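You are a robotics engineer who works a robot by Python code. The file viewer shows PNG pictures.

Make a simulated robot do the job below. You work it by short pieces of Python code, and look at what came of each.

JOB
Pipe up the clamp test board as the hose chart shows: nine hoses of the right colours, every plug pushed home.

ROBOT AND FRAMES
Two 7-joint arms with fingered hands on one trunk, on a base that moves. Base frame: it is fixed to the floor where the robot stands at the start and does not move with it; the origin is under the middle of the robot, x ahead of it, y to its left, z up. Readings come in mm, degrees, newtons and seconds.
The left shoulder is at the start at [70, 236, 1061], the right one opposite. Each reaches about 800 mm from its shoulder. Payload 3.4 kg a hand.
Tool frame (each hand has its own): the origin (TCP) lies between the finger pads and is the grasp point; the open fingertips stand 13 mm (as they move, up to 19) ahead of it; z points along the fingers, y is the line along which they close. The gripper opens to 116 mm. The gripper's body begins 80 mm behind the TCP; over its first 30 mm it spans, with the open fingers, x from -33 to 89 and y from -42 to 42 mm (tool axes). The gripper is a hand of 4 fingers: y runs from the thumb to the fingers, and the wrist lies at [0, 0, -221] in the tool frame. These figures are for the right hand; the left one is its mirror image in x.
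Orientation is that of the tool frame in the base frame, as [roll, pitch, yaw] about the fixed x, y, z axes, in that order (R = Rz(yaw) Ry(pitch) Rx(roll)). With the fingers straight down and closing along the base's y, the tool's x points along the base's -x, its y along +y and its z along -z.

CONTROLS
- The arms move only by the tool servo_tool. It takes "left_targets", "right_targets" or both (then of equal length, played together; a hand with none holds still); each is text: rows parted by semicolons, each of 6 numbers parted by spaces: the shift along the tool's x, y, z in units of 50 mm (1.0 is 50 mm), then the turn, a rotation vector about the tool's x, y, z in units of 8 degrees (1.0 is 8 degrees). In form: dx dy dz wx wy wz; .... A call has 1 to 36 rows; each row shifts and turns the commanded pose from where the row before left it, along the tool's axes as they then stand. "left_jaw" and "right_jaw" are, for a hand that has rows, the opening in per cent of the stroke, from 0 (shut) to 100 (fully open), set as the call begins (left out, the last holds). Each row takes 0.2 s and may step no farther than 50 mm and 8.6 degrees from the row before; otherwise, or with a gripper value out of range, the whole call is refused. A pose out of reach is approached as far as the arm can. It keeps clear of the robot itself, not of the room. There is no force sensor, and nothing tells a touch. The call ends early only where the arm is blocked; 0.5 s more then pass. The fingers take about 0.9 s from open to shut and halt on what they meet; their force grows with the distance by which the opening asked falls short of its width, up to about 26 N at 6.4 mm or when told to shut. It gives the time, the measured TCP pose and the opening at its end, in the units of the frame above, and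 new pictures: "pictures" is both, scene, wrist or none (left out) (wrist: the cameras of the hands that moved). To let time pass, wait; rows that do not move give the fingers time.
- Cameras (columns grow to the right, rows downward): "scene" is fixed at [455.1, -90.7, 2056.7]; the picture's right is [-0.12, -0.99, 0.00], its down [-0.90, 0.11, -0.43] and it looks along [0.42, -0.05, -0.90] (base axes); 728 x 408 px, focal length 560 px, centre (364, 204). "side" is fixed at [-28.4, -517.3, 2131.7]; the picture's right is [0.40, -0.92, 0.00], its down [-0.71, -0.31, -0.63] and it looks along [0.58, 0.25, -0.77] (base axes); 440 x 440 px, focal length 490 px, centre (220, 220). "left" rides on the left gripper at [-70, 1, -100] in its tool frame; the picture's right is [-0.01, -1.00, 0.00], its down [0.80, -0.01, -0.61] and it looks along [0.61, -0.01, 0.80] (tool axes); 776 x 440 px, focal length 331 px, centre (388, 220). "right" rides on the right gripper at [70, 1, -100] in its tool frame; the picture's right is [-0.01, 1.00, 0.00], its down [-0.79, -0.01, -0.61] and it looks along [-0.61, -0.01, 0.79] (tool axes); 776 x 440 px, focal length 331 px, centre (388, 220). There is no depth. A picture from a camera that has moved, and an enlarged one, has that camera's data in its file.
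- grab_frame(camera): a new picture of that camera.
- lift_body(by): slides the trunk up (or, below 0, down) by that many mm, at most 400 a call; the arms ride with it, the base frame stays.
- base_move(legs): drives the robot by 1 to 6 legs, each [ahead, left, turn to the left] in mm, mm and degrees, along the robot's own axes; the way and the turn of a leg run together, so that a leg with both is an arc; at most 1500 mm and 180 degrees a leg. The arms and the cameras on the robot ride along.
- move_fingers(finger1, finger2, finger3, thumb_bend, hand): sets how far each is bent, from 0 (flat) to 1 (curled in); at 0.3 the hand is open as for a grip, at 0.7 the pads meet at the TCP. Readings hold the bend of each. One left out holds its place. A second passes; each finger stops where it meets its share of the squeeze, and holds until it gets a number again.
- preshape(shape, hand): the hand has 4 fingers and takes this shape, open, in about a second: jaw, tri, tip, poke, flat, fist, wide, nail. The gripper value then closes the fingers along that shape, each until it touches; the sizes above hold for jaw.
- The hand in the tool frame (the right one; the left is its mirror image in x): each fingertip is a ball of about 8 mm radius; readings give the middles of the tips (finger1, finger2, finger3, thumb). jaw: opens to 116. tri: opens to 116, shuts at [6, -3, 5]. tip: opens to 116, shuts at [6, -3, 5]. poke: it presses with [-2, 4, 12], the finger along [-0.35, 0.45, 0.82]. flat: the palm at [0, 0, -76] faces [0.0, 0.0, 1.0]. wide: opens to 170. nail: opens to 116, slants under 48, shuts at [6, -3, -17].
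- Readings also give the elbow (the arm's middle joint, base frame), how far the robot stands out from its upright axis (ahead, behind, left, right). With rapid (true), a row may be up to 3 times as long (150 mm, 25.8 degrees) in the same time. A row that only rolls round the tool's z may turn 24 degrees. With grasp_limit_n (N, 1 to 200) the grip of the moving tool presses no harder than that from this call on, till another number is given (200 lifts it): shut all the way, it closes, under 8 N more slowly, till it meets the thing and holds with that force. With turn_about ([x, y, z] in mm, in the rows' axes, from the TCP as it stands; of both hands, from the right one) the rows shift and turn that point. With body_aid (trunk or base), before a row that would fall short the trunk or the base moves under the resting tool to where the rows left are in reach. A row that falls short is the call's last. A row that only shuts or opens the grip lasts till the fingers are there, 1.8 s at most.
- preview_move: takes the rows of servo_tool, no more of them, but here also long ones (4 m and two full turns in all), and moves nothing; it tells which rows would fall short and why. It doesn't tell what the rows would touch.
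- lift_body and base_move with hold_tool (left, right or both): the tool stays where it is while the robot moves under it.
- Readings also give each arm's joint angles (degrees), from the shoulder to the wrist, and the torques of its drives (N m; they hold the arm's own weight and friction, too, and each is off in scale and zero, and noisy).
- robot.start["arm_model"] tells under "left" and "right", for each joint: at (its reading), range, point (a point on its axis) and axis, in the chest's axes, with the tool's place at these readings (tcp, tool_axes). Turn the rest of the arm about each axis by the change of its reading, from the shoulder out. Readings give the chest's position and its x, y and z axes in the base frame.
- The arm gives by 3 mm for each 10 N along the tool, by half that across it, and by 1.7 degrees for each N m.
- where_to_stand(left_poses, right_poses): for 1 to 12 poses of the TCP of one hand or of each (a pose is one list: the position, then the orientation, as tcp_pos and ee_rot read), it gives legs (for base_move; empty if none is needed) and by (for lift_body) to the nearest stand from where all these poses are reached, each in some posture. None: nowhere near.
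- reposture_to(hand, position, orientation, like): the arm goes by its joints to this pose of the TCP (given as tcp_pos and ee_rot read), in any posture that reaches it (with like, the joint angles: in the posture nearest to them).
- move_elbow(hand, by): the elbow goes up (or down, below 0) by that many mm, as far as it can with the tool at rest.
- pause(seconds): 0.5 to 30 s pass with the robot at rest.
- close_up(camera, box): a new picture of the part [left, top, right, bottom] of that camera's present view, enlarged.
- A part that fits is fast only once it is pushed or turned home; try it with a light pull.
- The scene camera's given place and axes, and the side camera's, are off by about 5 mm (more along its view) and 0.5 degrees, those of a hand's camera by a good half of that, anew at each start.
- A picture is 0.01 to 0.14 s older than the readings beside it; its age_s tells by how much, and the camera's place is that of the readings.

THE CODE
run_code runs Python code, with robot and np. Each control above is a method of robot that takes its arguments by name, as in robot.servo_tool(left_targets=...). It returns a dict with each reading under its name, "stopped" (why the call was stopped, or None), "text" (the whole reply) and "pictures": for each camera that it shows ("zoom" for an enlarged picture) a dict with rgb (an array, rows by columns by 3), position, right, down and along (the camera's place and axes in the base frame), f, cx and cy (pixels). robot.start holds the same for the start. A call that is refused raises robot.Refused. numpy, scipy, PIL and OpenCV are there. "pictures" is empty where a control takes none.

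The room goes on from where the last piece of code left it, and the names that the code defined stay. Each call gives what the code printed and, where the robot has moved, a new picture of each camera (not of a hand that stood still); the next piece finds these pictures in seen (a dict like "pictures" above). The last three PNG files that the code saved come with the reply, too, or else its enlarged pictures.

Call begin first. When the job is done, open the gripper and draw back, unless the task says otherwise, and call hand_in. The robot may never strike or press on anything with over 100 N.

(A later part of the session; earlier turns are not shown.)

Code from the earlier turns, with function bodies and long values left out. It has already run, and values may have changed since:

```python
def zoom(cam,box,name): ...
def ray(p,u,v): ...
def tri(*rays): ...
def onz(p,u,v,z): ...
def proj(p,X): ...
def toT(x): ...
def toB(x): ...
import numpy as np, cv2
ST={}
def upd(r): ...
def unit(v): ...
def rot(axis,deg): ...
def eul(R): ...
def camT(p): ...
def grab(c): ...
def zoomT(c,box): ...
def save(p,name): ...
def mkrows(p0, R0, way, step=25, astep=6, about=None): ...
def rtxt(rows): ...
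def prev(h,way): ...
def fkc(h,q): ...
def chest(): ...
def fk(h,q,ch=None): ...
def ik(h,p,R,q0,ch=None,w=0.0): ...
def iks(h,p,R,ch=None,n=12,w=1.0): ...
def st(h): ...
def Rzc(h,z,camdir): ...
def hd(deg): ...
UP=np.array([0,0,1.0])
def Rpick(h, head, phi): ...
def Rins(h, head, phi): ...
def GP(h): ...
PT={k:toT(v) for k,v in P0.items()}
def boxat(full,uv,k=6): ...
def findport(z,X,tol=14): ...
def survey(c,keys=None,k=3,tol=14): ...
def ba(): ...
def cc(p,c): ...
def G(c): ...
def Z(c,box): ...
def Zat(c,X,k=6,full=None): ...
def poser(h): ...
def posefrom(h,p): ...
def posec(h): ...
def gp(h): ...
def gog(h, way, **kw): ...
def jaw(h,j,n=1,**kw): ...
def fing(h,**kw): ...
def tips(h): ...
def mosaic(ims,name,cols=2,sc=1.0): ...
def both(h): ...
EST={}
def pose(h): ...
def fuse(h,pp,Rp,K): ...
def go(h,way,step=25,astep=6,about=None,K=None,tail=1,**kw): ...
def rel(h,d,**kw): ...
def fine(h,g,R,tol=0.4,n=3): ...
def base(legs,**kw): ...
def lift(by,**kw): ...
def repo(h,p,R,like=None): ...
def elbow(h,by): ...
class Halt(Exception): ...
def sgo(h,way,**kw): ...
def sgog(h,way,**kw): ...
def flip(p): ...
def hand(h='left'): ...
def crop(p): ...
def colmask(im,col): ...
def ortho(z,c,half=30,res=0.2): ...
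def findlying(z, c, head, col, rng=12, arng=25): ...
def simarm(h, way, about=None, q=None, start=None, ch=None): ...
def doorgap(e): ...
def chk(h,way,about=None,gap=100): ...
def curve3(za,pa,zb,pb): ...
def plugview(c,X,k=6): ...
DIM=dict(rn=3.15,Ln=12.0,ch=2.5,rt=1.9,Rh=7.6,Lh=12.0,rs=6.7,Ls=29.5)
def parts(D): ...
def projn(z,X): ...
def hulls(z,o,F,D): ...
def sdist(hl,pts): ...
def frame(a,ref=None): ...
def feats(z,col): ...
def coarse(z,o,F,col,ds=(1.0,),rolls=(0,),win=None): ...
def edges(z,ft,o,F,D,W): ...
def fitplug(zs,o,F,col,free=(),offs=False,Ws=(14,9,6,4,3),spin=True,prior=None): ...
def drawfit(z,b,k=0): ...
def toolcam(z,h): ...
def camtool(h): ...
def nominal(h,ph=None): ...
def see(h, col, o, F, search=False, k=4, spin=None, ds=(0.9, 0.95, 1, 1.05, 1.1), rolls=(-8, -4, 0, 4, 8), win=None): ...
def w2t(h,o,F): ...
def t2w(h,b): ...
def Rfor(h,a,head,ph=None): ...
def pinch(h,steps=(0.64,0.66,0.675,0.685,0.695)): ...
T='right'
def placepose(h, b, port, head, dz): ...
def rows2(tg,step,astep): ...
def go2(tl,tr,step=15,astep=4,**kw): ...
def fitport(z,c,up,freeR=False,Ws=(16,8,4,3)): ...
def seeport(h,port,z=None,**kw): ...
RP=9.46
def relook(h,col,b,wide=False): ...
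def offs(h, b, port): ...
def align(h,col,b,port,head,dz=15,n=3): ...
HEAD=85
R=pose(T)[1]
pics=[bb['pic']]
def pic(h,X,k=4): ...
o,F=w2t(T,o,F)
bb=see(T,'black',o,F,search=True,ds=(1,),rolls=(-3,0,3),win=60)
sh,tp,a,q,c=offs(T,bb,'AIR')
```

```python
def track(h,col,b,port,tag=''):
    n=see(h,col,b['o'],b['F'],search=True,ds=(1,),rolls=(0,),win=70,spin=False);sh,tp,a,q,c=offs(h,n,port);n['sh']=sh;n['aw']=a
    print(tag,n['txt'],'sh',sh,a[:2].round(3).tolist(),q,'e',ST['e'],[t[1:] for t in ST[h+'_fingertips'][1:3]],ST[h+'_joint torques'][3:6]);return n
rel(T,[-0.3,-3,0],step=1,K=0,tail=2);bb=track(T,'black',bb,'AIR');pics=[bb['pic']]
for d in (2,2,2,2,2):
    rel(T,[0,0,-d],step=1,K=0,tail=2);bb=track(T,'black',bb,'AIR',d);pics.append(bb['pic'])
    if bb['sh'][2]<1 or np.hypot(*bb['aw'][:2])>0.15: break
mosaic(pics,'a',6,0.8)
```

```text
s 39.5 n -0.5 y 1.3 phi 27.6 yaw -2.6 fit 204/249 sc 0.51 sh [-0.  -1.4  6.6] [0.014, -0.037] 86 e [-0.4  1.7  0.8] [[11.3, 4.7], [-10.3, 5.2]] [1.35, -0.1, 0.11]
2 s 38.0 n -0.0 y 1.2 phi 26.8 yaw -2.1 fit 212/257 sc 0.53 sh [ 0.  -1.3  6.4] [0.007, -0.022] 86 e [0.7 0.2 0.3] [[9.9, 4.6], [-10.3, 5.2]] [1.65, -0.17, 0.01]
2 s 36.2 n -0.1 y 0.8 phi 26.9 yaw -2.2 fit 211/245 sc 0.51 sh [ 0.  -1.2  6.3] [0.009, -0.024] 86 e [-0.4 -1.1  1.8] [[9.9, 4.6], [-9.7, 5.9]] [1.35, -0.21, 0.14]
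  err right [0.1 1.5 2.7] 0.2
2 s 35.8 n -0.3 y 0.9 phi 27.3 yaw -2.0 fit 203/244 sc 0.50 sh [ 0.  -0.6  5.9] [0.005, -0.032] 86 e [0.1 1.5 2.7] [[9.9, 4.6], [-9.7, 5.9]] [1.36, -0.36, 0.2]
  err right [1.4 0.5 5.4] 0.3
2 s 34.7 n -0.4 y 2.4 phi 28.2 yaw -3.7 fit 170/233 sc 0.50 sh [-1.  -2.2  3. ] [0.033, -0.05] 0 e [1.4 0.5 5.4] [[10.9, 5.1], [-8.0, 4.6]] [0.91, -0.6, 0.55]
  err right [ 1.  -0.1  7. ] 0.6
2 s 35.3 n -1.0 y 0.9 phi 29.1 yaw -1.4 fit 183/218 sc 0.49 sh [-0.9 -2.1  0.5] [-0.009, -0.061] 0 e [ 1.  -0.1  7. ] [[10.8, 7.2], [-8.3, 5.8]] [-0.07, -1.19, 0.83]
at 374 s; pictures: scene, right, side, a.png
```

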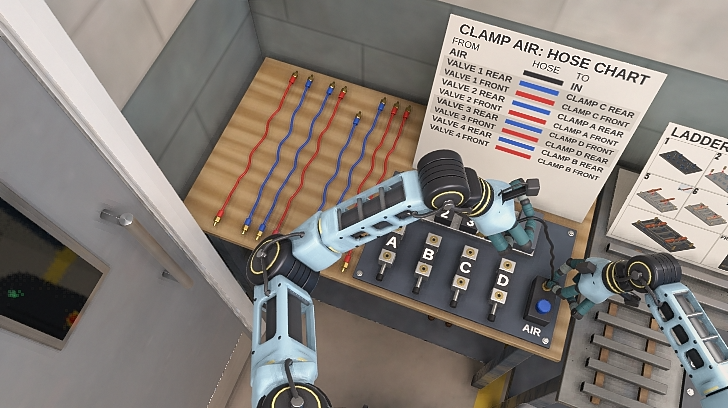

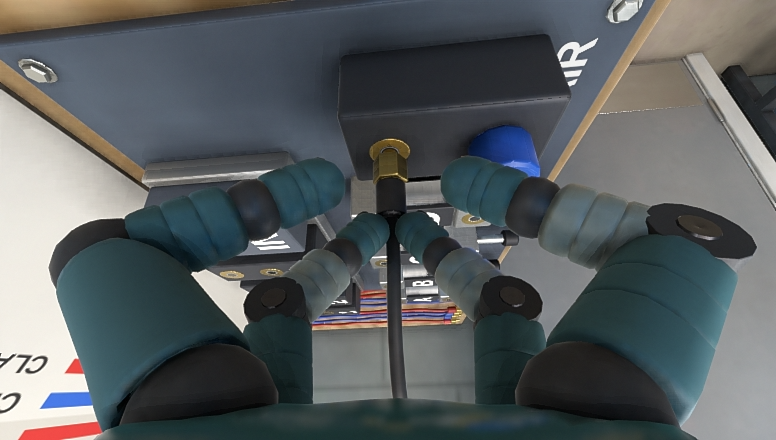

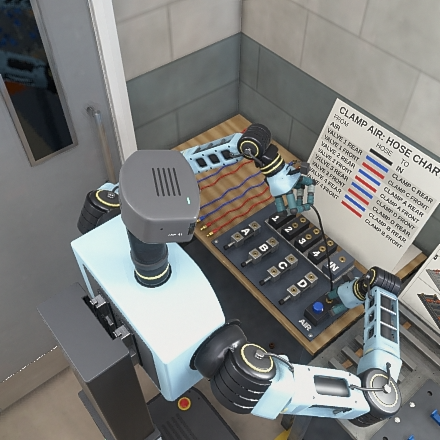

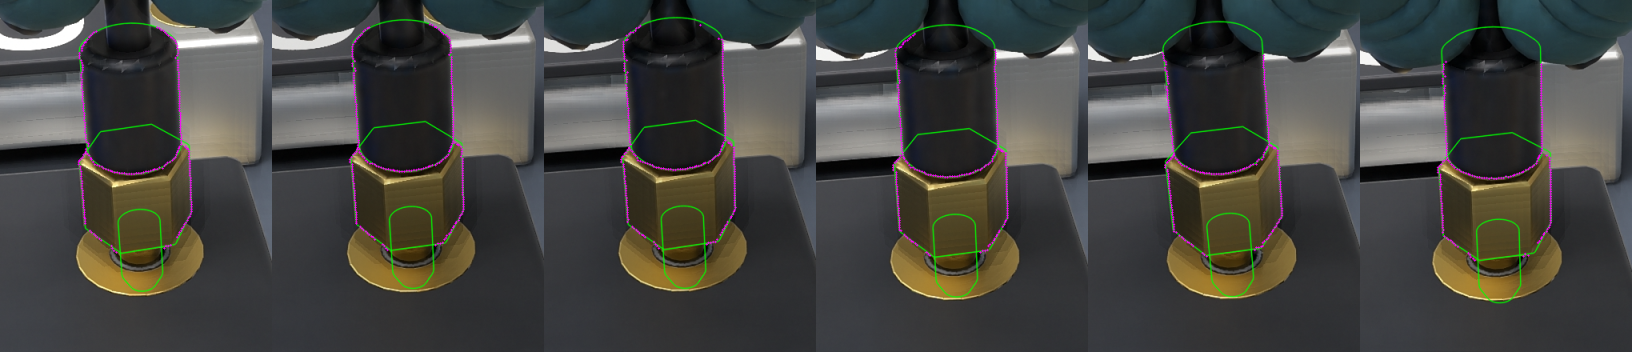

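```python
lib16=r'''
def seeport(h,port,z=None,**kw):
    p,R=posec(h);c=R.T@(PT[port]-p)
    if z is None:
        ct=camtool(h);z=toolcam(zoomT(h,boxat(ct,proj(ct,c),4)),h)
    r=fitport(z,c,R.T@UP,**kw)
    if r is None: return (c,RP,0,np.zeros(3),c,R)
    return r+(R@(r[0]-c),c,R)
def offs(h,b,port):
    r=seeport(h,port);c,R=r[4],r[5]
    if r[2]>55 and np.linalg.norm(r[3])<3:
        v=unit(r[0]-camtool(h)['position']);d=r[0]-c;c=r[0]-v*(d@v)*(0.3 if r[2]>100 else 0.7)
    return R@(b['o']-c),R@(b['o']+b['a']*DIM['Ln']-c),R@b['a'],r[2],c
def gapof(h,b,port):
    # height of the shoulder over the port, taking the plug to stand on the port's axis
    sh,tp,a,q,c=offs(h,b,port);R=posec(h)[1];v=R@unit(b['o']-camtool(h)['position']);t=-(sh[:2]@v[:2])/(v[:2]@v[:2]);return sh+t*v,a,q
def track(h,col,b,port,tag=''):
    n=see(h,col,b['o'],b['F'],search=True,ds=(1,),rolls=(0,),win=70,spin=False);sh,a,q=gapof(h,n,port);n['sh']=sh;n['aw']=a
    print(tag,n['txt'],'gap %.1f lat %.1f'%(sh[2],np.hypot(*sh[:2])),a[:2].round(3).tolist(),q,'e',ST['e'],[t[1:] for t in ST[h+'_fingertips'][1:3]],ST[h+'_joint torques'][3:6]);return n
def pic(h,X,k=4):
    p,R=posec(h);ct=camtool(h);z=toolcam(zoomT(h,boxat(ct,proj(ct,R.T@(X-p)),k)),h);return z['rgb'][::-1,::-1][:,218:558]
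'''
open('lib16.py','w').write(lib16);exec(lib16)
bb=track(T,'black',bb,'AIR','loaded');pics=[pic(T,PT['AIR']+[0,0,8],6)]
for d in (4,4,2,2):
    rel(T,[0,0,d],step=1,K=0,tail=2);bb=track(T,'black',bb,'AIR',d);pics.append(pic(T,PT['AIR']+[0,0,8],6))
    if bb['sh'][2]>7.5: break
mosaic(pics,'a',6)
```

```text
loaded s 35.4 n -1.2 y 0.9 phi 29.2 yaw -1.4 fit 181/215 sc 0.50 gap 4.8 lat 0.3 [-0.005, -0.056] 85 e [ 1.  -0.1  7. ] [[10.8, 7.2], [-8.3, 5.8]] [-0.07, -1.19, 0.83]
4 s 35.2 n -0.7 y 0.5 phi 28.0 yaw -1.2 fit 198/239 sc 0.50 gap 4.6 lat 0.2 [-0.01, -0.04] 83 e [0.  1.3 1.5] [[9.8, 5.0], [-9.1, 4.7]] [2.22, -0.06, 0.13]
4 s 37.3 n -1.4 y 0.7 phi 27.3 yaw -2.3 fit 196/243 sc 0.50 gap 4.6 lat 0.1 [0.008, -0.032] 84 e [-1.1  0.1 -0.4] [[9.7, 6.1], [-10.4, 5.2]] [2.48, 0.36, -0.33]
2 s 39.5 n -2.2 y 0.7 phi 27.8 yaw -2.1 fit 176/255 sc 0.52 gap 4.8 lat 0.1 [0.005, -0.041] 84 e [ 0.7  0.1 -0.6] [[9.7, 6.1], [-10.4, 5.2]] [2.67, 0.45, -0.39]
2 s 41.4 n -2.6 y 0.8 phi 28.7 yaw -2.2 fit 183/250 sc 0.52 gap 4.8 lat 0.1 [0.005, -0.058] 84 e [-0.   0.2  0.5] [[9.7, 6.1], [-10.4, 5.2]] [2.62, 0.45, -0.39]
at 379 s; pictures: scene, right, side, a.png
```

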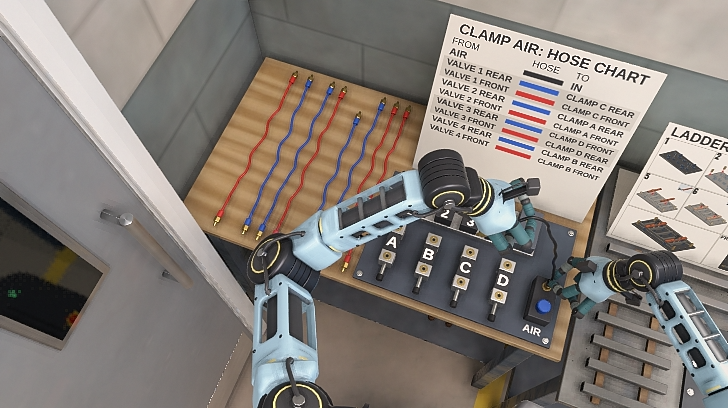

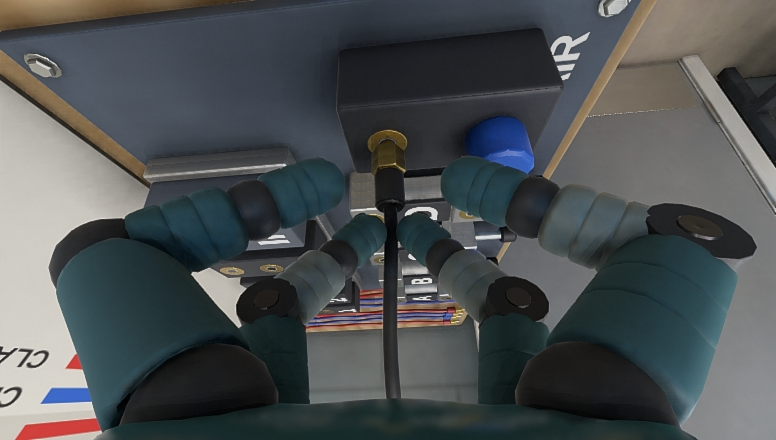

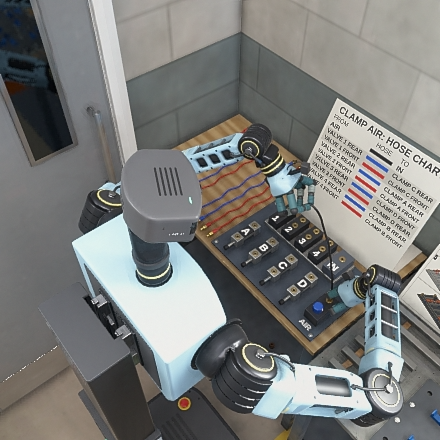

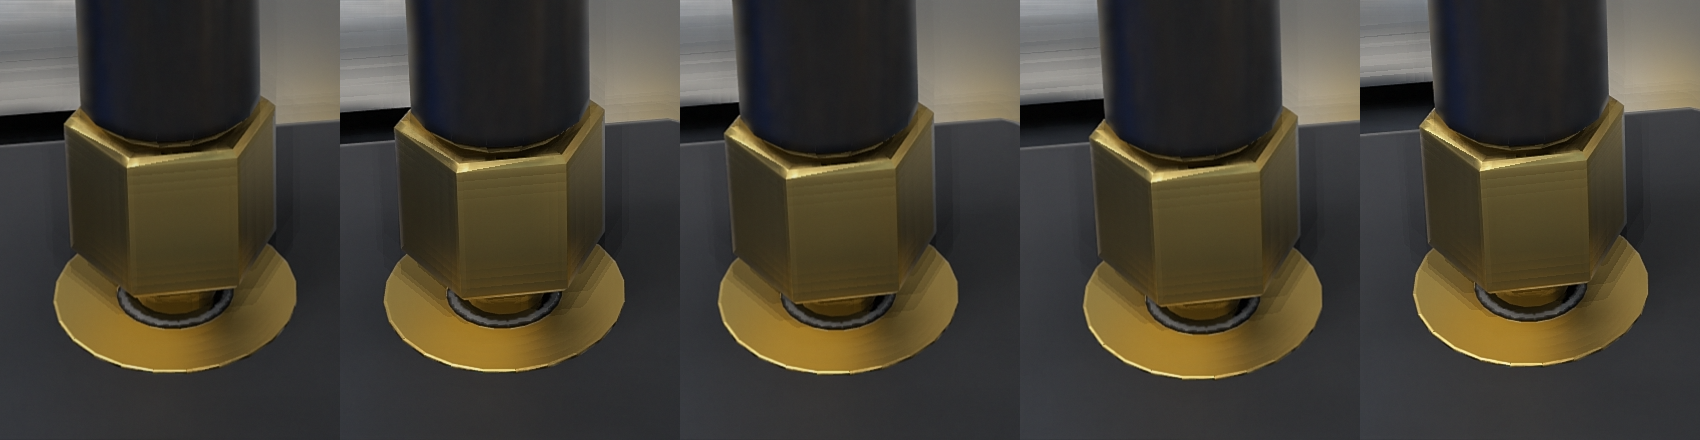

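```python
print(gp(T)-PT['AIR'])
pics=[]
rel(T,[0,-0.5,-9],step=1.5,K=0,tail=2);bb=track(T,'black',bb,'AIR','touch')
for d in (3,2,2,2,2):
    p,R=pose(T);r=upd(robot.servo_tool(right_targets=rtxt([np.r_[R.T@np.array([0,0,-d/2])/50,0,0,0]]*2+[np.zeros(6)]*3)));EST[T]=(p+[0,0,-d],R);pm,Rm=posec(T);ST['e']=pm+Rm@GP(T)-gp(T)
    bb=track(T,'black',bb,'AIR',d);pics.append(pic(T,PT['AIR']+[0,0,22],3))
    if bb['sh'][2]<0.6 or np.hypot(*bb['aw'][:2])>0.12 or ST['e'][2]>10.5 or r['stopped']: break
mosaic(pics,'a',6)
```

```text
[ 0.2 -1.1 47.8]
touch s 34.7 n -2.6 y 1.2 phi 28.9 yaw -2.3 fit 181/215 sc 0.51 gap 4.8 lat 0.1 [0.009, -0.056] 84 e [0.3 0.5 2.9] [[8.7, 4.8], [-7.5, 5.4]] [1.5, -0.24, 0.25]
3 s 34.1 n -2.6 y 1.8 phi 29.7 yaw -3.0 fit 174/213 sc 0.50 gap 4.7 lat 0.3 [0.022, -0.068] 85 e [ 0.  -1.   4.9] [[10.6, 6.1], [-6.9, 4.4]] [0.7, -0.67, 0.79]
2 s 33.1 n -2.5 y -0.4 phi 29.5 yaw -1.2 fit 183/211 sc 0.49 gap 4.5 lat 0.3 [-0.009, -0.06] 84 e [-0.3  0.4  5.4] [[7.7, 5.3], [-9.2, 4.7]] [0.55, -0.74, 0.82]
2 s 33.0 n -2.3 y 2.3 phi 30.4 yaw -3.4 fit 181/205 sc 0.51 gap 4.3 lat 0.0 [0.03, -0.073] 84 e [0.2 1.3 6.9] [[10.3, 4.9], [-7.2, 4.2]] [0.06, -1.08, 1.23]
2 s 33.4 n -2.8 y 2.5 phi 30.2 yaw -3.7 fit 177/214 sc 0.51 gap 2.1 lat 0.1 [0.034, -0.074] 78 e [ 0.3 -0.4  7.4] [[10.3, 4.9], [-7.2, 4.2]] [0.15, -1.0, 1.18]
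2 s 32.7 n -2.3 y 2.3 phi 29.6 yaw -3.7 fit 173/192 sc 0.52 gap 0.6 lat 0.0 [0.036, -0.061] 78 e [ 0.1 -0.3  7.8] [[11.1, 4.4], [-7.2, 4.2]] [0.94, -0.64, 1.23]
at 389 s; pictures: scene, right, side, a.png
```

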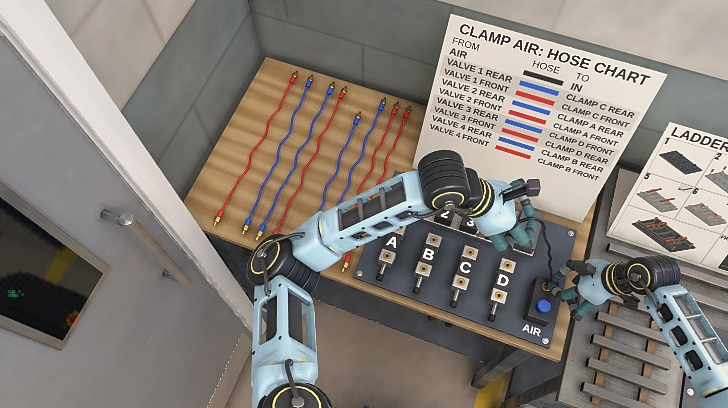

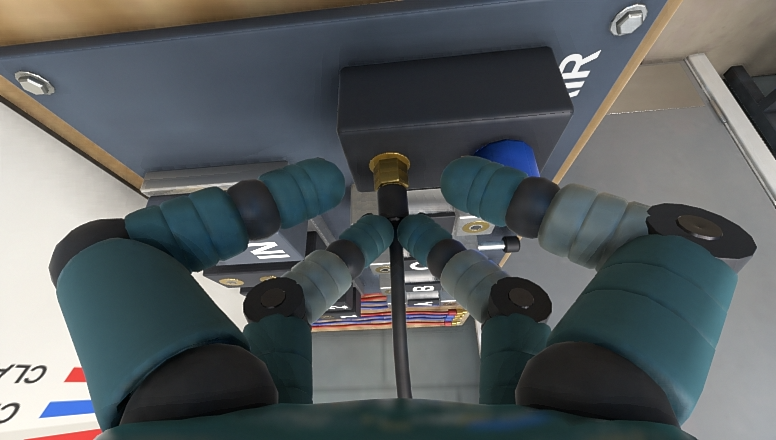

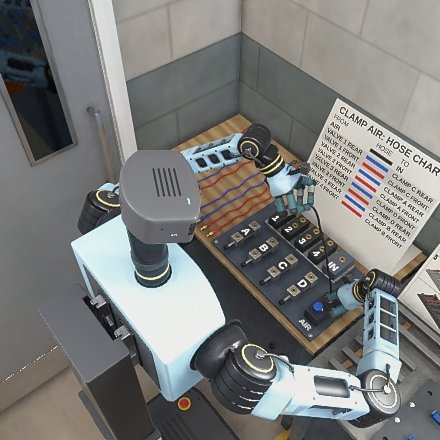

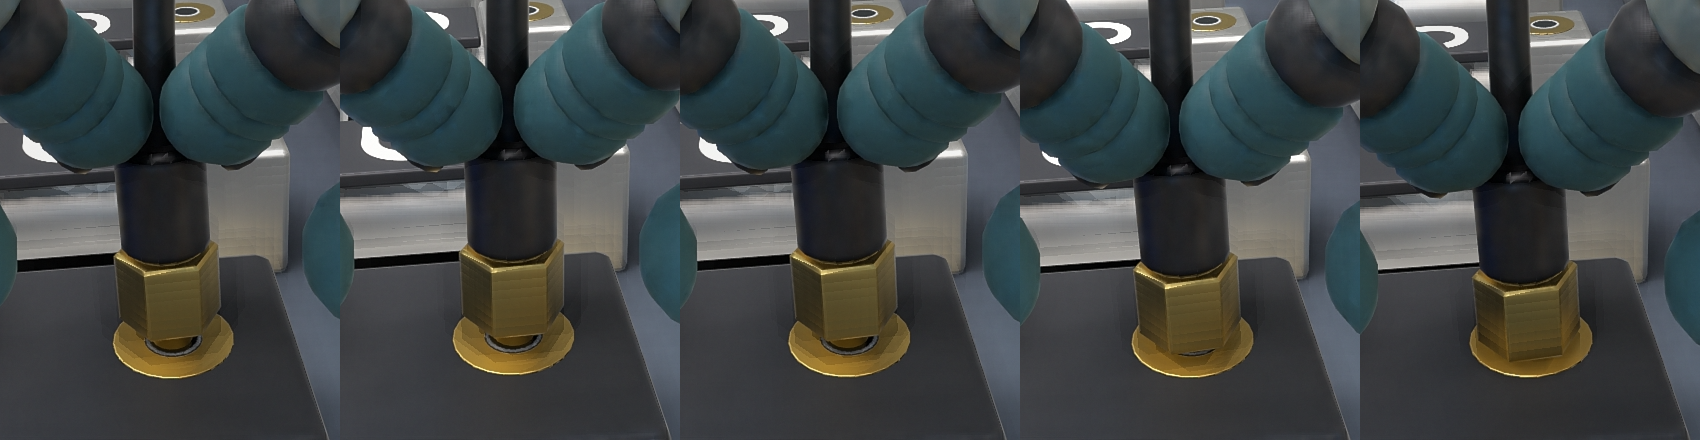

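```python
lib17=r'''
def nudge(h,d,n=2,tail=3):
    p,R=pose(h);d=np.array(d,float);r=upd(robot.servo_tool(**{h+'_targets':rtxt([np.r_[R.T@d/n/50,0,0,0]]*n+[np.zeros(6)]*tail)}))
    EST[h]=(p+d,R);pm,Rm=posec(h);ST['e']=pm+Rm@GP(h)-gp(h)
    if r['stopped']: EST[h]=(pm,Rm)
    return r
'''
open('lib17.py','w').write(lib17);exec(lib17)
pics=[]
for d in ([0.7,-1,-1.5],[0,0,-1.5]):
    nudge(T,d);bb=track(T,'black',bb,'AIR',d);pics.append(pic(T,PT['AIR']+[0,0,8],6))
nudge(T,[0,0,13],4);fing(T,finger2=0.6,finger3=0.6);upd(robot.pause(seconds=0.5))
sgog(T,[(PT['AIR']+[0,0,32]-hd(HEAD)*12,pose(T)[1])],step=8)
o,F=w2t(T,PT['AIR']+[0,0,0.3],frame([0,0,-1]))
bb=see(T,'black',o,F,search=True,ds=(1,),rolls=(-3,0,3),win=60);ST['e']=0;bb=track(T,'black',bb,'AIR','free');pics+=[pic(T,PT['AIR']+[0,0,8],6),bb['pic']]
mosaic(pics,'a',6)
```

```text
[0.7, -1, -1.5] s 32.6 n -2.6 y -0.6 phi 28.7 yaw -0.4 fit 172/191 sc 0.52 gap 0.4 lat 0.4 [-0.02, -0.04] 80 e [-1.1  0.2  8.6] [[7.1, 4.8], [-9.7, 4.4]] [-0.6, -1.6, 0.51]
[0, 0, -1.5] s 32.5 n -2.6 y -0.6 phi 28.8 yaw -0.2 fit 172/193 sc 0.53 gap 0.4 lat 0.4 [-0.025, -0.041] 81 e [-1.   0.2 10. ] [[7.1, 4.8], [-9.7, 4.4]] [-1.03, -1.88, 0.4]
free s 29.7 n -12.1 y 0.1 phi 29.0 yaw -1.9 fit 195/234 sc 0.55 gap 0.6 lat 0.0 [0.006, -0.058] 81 e 0 [[22.9, 5.3], [-23.5, 5.4]] [2.17, 0.28, -0.28]
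at 405 s; pictures: scene, right, side, a.png
```

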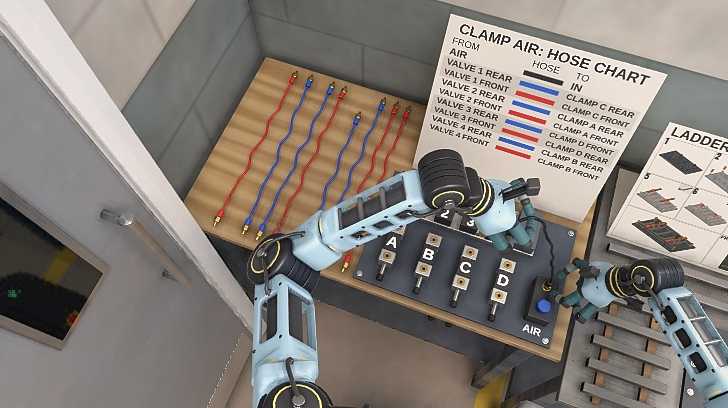

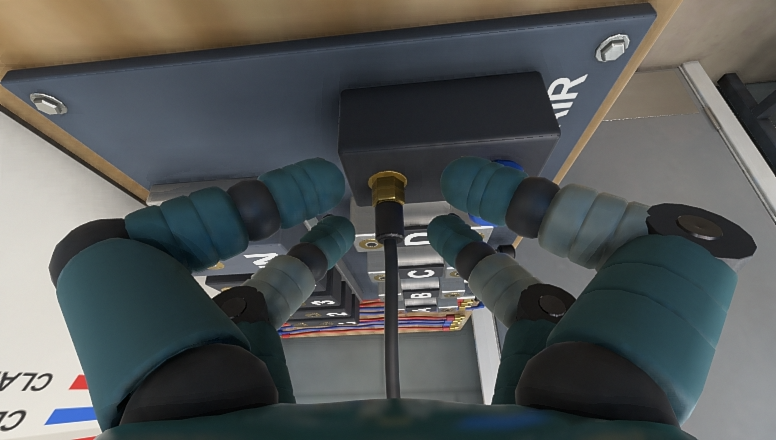

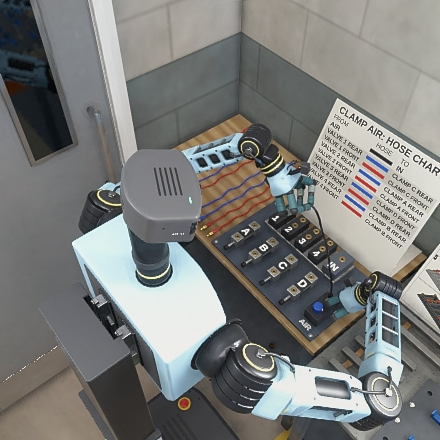

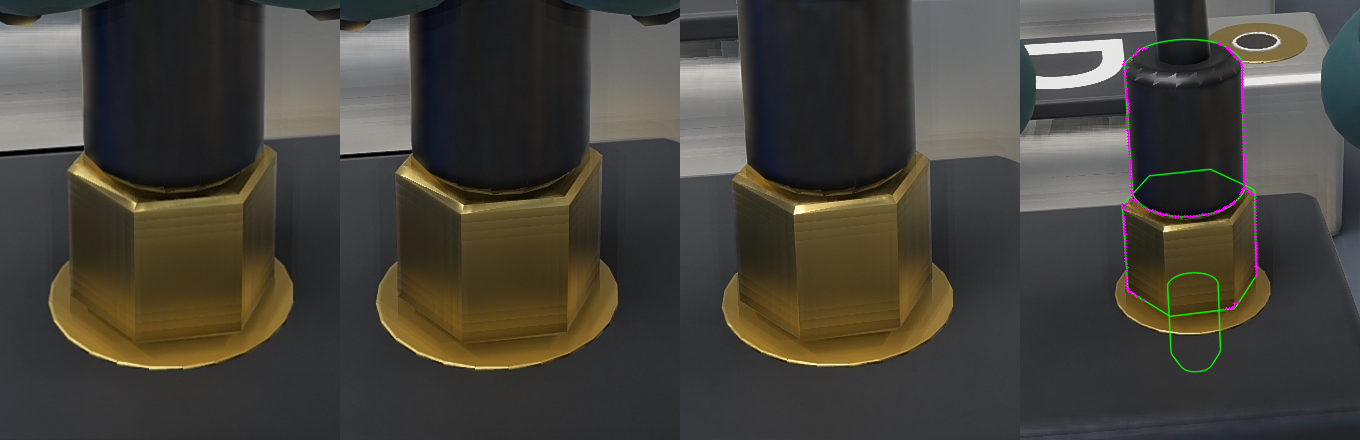

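```python
sgog(T,[(PT['AIR']+[0,0,55]-hd(HEAD)*45,pose(T)[1])],step=15)
sgog(T,[(PT['AIR']+[-45,-25,60],Rins(T,40,25)),(PT['AIR']+[-50,0,52],Rins(T,0,28))],step=15)
o,F=w2t(T,PT['AIR']+[0,0,0.3],frame([0,0,-1]))
bb=see(T,'black',o,F,search=True,ds=(1,),rolls=(-3,0,3),win=60);bb=track(T,'black',bb,'AIR','front');mosaic([pic(T,PT['AIR']+[0,0,12],6),bb['pic']],'a')
sgog(T,[(PT['AIR']+[-60,-60,90],Rins(T,40,25)),([960,-240,1060],Rins(T,95,25))],step=25);st(T)
```

```text
front s 51.8 n -48.4 y 3.3 phi 26.4 yaw -3.8 fit 153/188 sc 0.64 gap 2.5 lat 0.5 [0.029, -0.061] 43 e [-0.5 -0.1  1.3] [[22.9, 5.3], [-23.5, 5.4]] [3.33, -0.54, -0.01]
right p [ 961.5 -259.3 1054.4] z [-0.04, 0.42, -0.91] x [0.07, -0.9, -0.42] q [70, 42, -63, 61, -85, 90, 12] elb [ 665.3 -403.7 1241.6] w 28.3
at 424 s; pictures: scene, right, side, a.png
```

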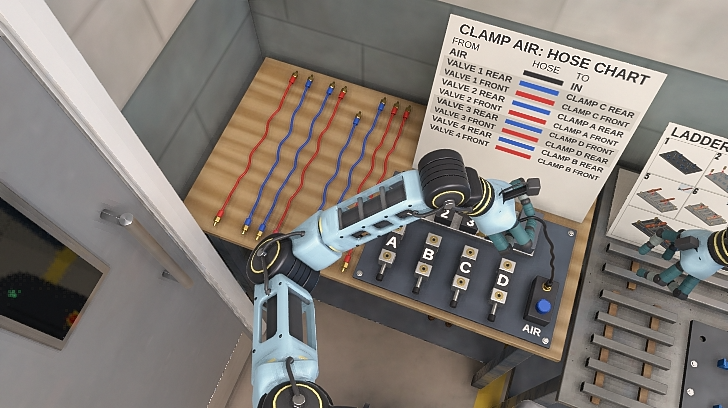

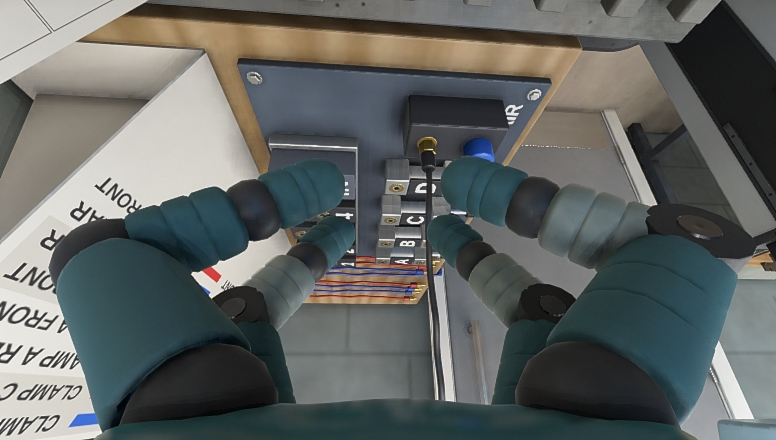

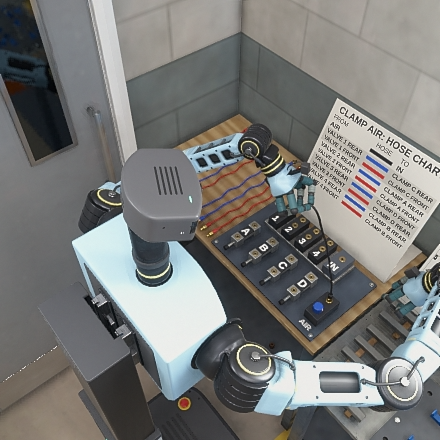

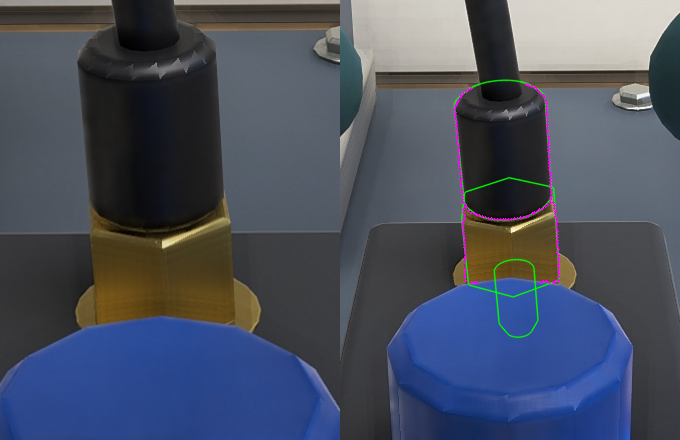

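```python
base([[70,0,0]],hold_tool='both')
sgo('left',[([950,-30,1170],Rpick('left',-70,30)),([1015,-50,1095],Rpick('left',-72,15))],step=15,astep=3);st('left');tips('left')
pl,Rl=pose('left');ST['nonip']=False
og=pl+Rl@np.array([75,0,-12]);print(og)
HEAD=100;Rt=Rfor(T,unit(Rl@np.array([1,0,0.1])),HEAD)
sgog(T,[(og+[0,0,25]-hd(HEAD)*75,Rt)],step=20);st(T)
```

```text
base [448.   -6.4] 0.4 chest z 1303.9
left p [1017.2  -49.4 1093.8] z [0.3, -0.92, -0.26] x [-0.08, 0.25, -0.97] q [35, 21, -38, 87, -90, 47, -144] elb [ 691.7  310.1 1105. ] w 0.4
bend [0.74, 0.74, 0.74, 0.52] tips [[-18.9, 10.3, -17.7], [19.2, 11.2, -15.7], [19.0, -10.2, -15.8], [-19.5, -9.3, -15.6]]
[1007.4  -19.8 1024.6]
right p [1023.6 -111.6 1043.7] z [-0.11, 0.51, -0.85] x [0.14, -0.84, -0.52] q [69, 27, -64, 61, -84, 85, 19] elb [ 767.1 -345.1 1223.8] w 28.3
at 437 s; pictures: scene, right, left, side
```

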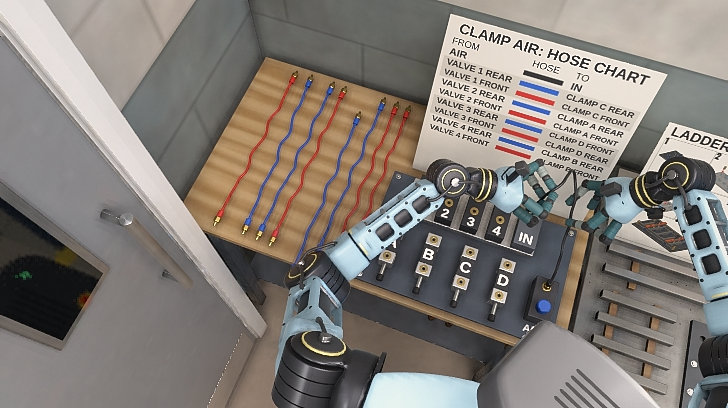

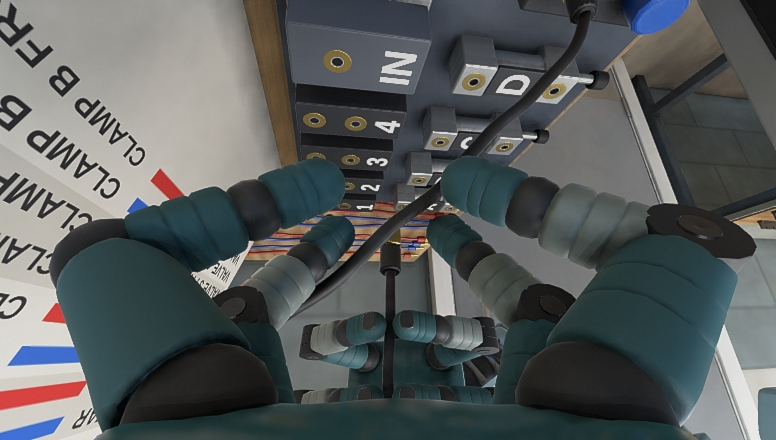

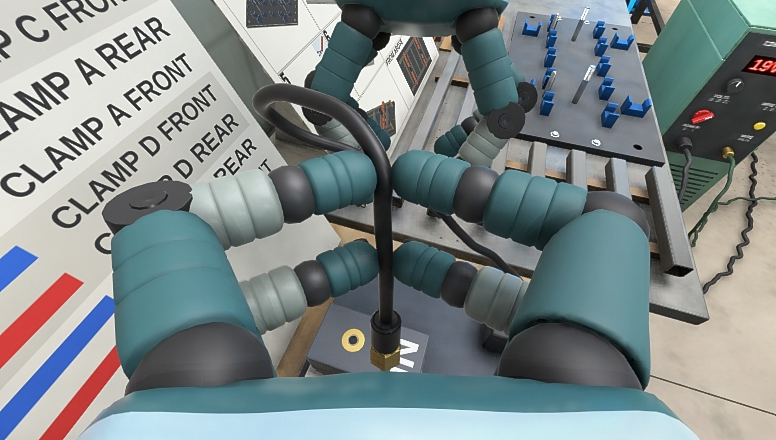

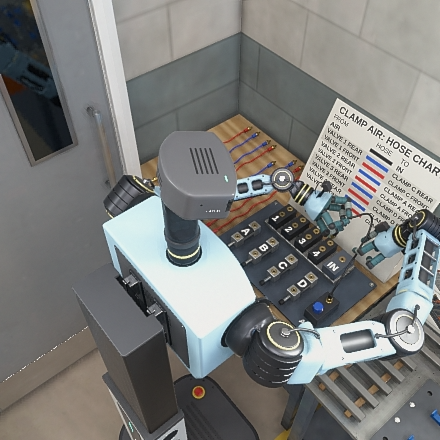

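```python
rel(T,[10,-40,0])
R2=rot([0,1,0],-30)@Rpick('left',-80,0)
sgo('left',[([1015,-50,1105],R2)],step=10,astep=3);st('left')
```

```text
Traceback (most recent call last):
  File "code66", line 4, in <module>
    sgo('left',[([1015,-50,1105],R2)],step=10,astep=3);st('left')
    ~~~^^^^^^^^^^^^^^^^^^^^^^^^^^^^^^^^^^^^^^^^^^^^^^^
Halt: left hand would fall short: row 3, 4 (row 3: joint 7 at its end (1 is at the shoulder); short by 4.0 mm and 12.0 degrees; another posture of the arm reaches the last pose; with body_aid the robot looks for a place from which the rows are in reach) of 4
at 438 s; pictures: scene, right, side
```

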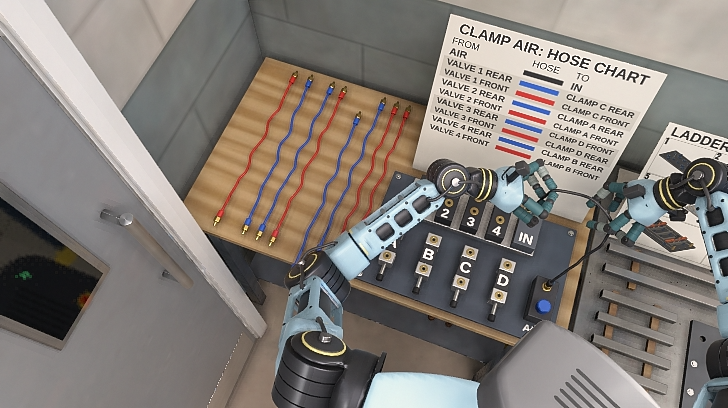

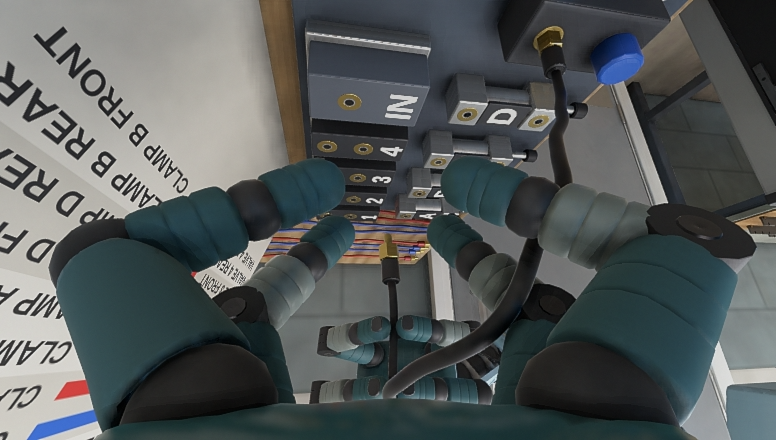

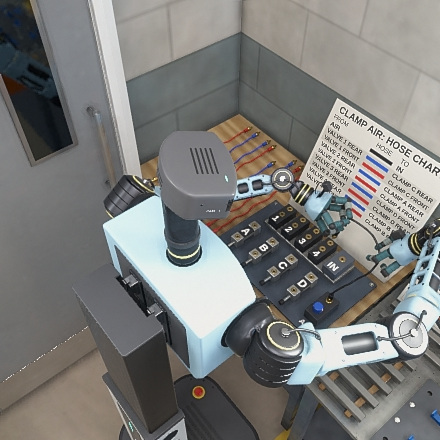

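```python
rel(T,[15,-50,15],step=10);a=G(T)
rel(T,[5,-40,15],step=10);upd(robot.pause(seconds=1));st(T)
```

```text
err right [-2.4  7.8 -4.5] 0.9
  err right [ 0.5 -8.1  4.7] 1.0
right p [1052.  -241.7 1074.5] z [-0.11, 0.51, -0.85] x [0.14, -0.84, -0.52] q [77, 30, -63, 38, -82, 96, -2] elb [ 766.1 -359.  1260.3] w 28.3
at 442 s; pictures: scene, right, side
```

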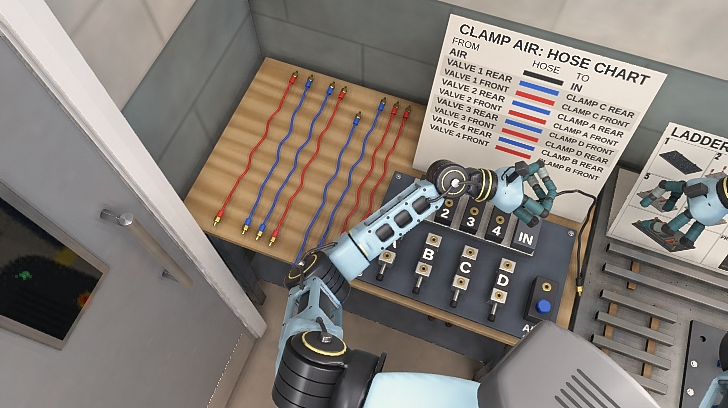

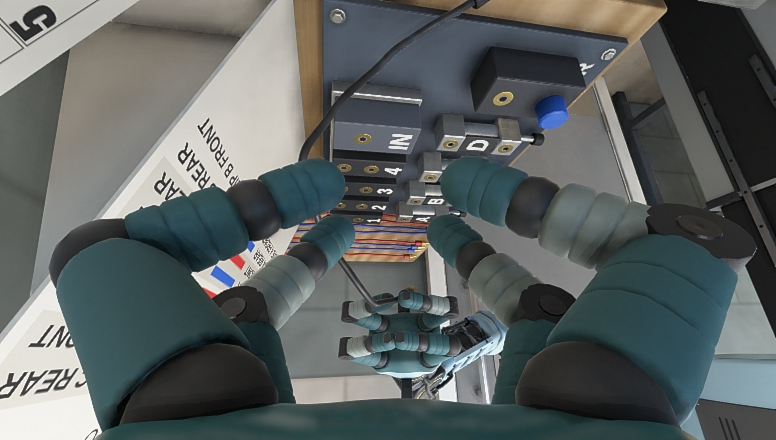

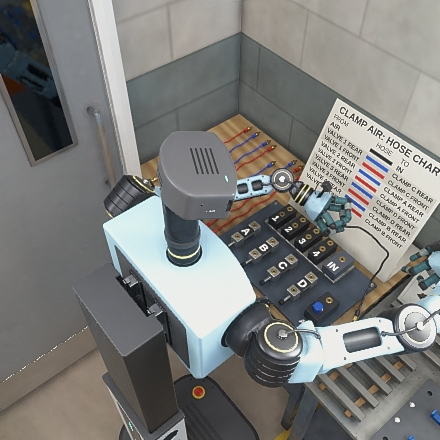

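```python
EST.clear();upd(robot.pause(seconds=0.5));tips('left');st('left')
mosaic([G('left'),Z('scene',[480,160,630,330]),flip(Z('right',[320,270,480,400])),Z('side',[290,180,400,320])],'a')
```

```text
bend [0.76, 0.75, 0.73, 0.56] tips [[-19.1, 6.3, -18.6], [18.6, 7.1, -16.7], [19.0, -10.9, -14.0], [-19.2, -5.3, -18.0]]
left p [1016.6  -49.6 1095.6] z [0.3, -0.92, -0.26] x [-0.08, 0.24, -0.97] q [35, 21, -38, 88, -90, 46, -143] elb [ 688.7  307.5 1099.5] w 0.2
at 443 s; pictures: scene, side, a.png
```

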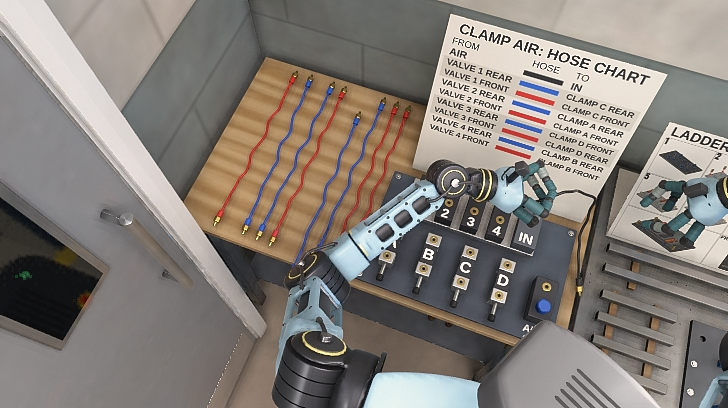

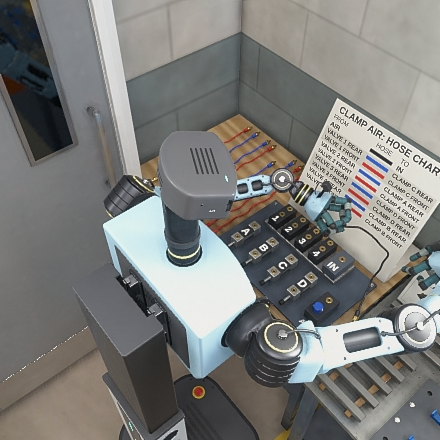

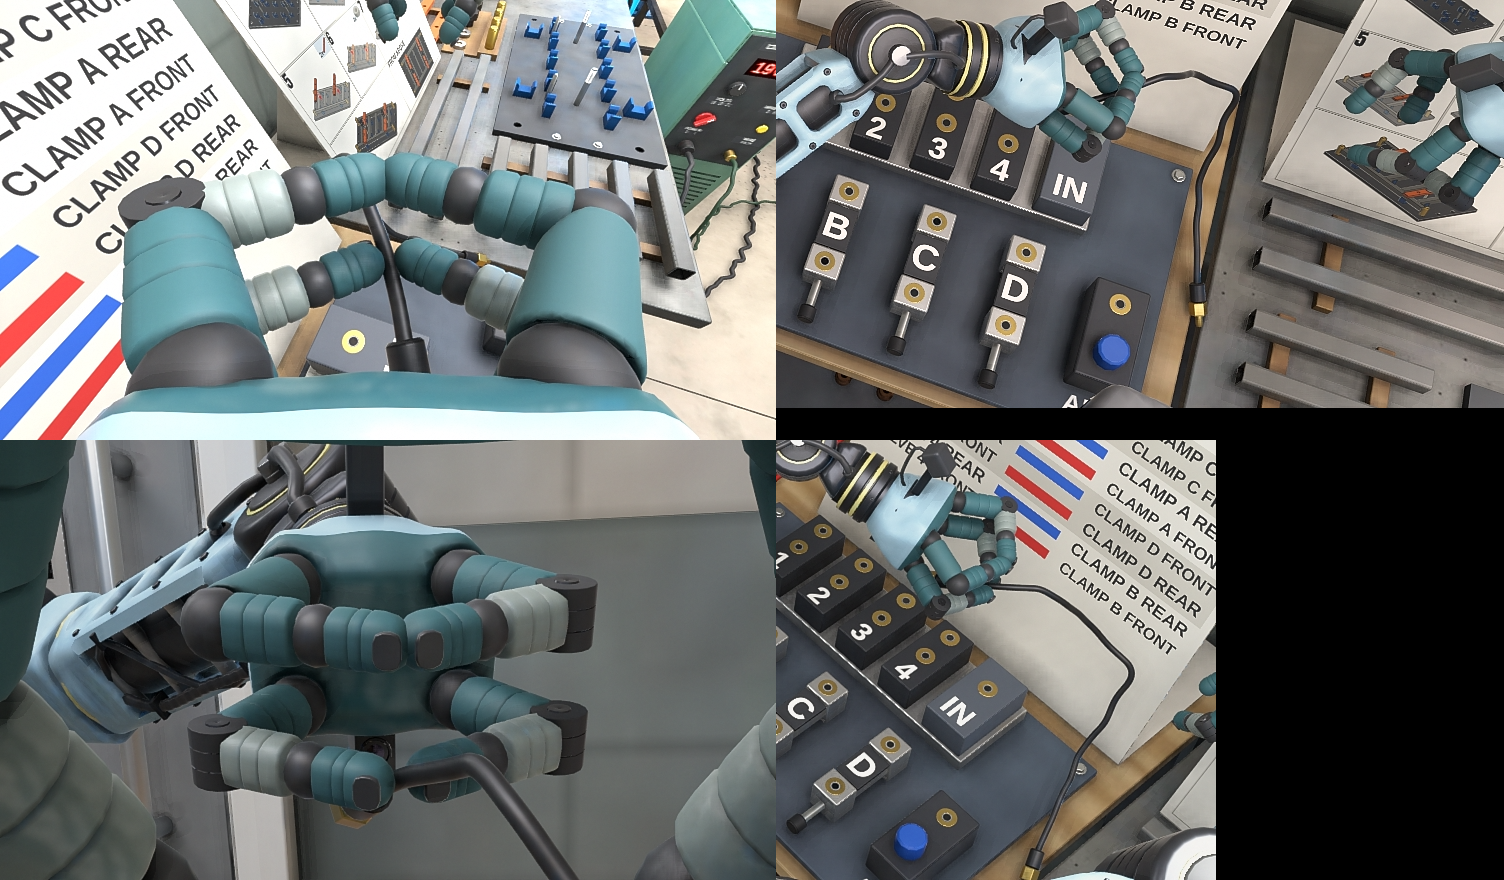

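```python
sgo(T,[([900,-330,1150],Rins(T,60,25))],step=30);st(T)
sgo('left',[([990,-60,1200],Rpick('left',-72,20)),([950,-60,1300],Rpick('left',-70,25)),([940,-50,1340],Rpick('left',-70,25))],step=12,astep=3);tips('left');st('left')
```

```text
right p [ 900.6 -330.8 1150.1] z [0.21, 0.37, -0.91] x [-0.45, -0.78, -0.42] q [63, 86, -53, 112, -74, 79, 56] elb [ 568.5 -514.7 1300.9] w 28.3
bend [0.76, 0.75, 0.73, 0.56] tips [[-19.1, 6.3, -18.6], [18.6, 7.1, -16.7], [19.0, -10.9, -14.0], [-19.2, -5.3, -18.0]]
left p [ 940.   -49.7 1339.7] z [0.31, -0.85, -0.42] x [-0.14, 0.4, -0.91] q [66, 24, -36, 109, -100, 72, -92] elb [ 763.   327.7 1219.8] w 0.2
at 451 s; pictures: scene, right, left, side
```

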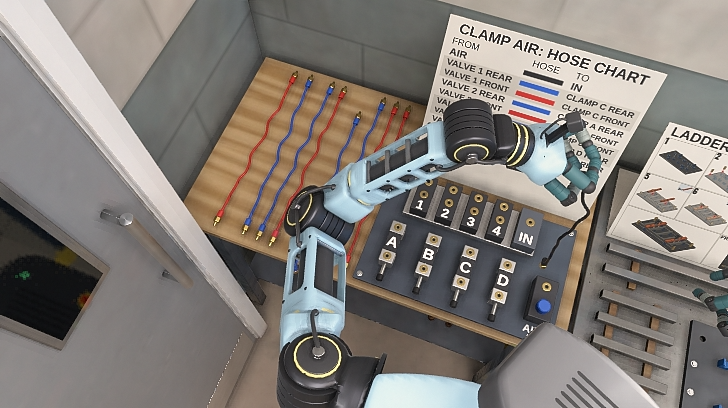

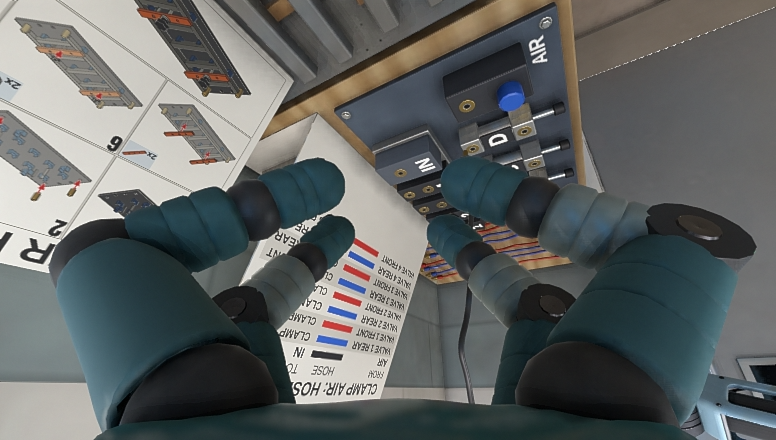

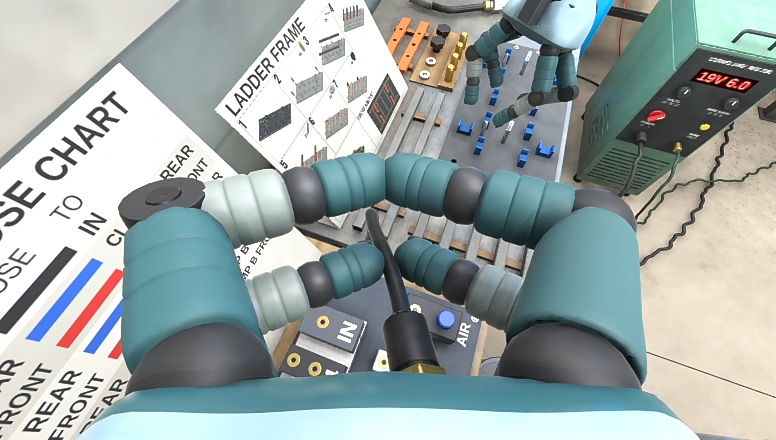

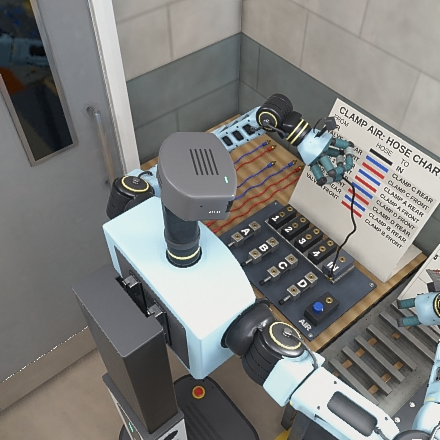

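```python
sgo('left',[([940,-40,1390],Rpick('left',-70,25)),([990,200,1390],Rpick('left',-35,25))],step=15,astep=3);st('left')
base([[40,50,0]])
sgo('left',[([1120,400,1380],Rpick('left',0,25)),([1190,462,1340],Rpick('left',0,25))],step=12,astep=3);st('left');tips('left')
upd(robot.pause(seconds=3))
mosaic([Z('scene',[250,20,450,180]),Z('side',[190,70,320,200])],'a')
```

```text
left p [ 988.2  200.4 1390.5] z [0.74, -0.52, -0.42] x [-0.35, 0.25, -0.91] q [61, 52, -16, 114, -102, 79, -80] elb [ 685.6  439.5 1243. ] w 0.2
base [490.4  39.7] 0.0 chest z 1301.7
left p [1190.8  462.6 1339.7] z [0.91, -0.0, -0.42] x [-0.42, -0.0, -0.91] q [67, 50, -27, 79, -129, 64, -81] elb [ 741.1  478.6 1255.1] w 0.2
bend [0.76, 0.75, 0.73, 0.56] tips [[-19.1, 6.3, -18.6], [18.6, 7.1, -16.7], [19.0, -10.9, -14.0], [-19.2, -5.3, -18.0]]
at 475 s; pictures: scene, right, left, side, a.png
```

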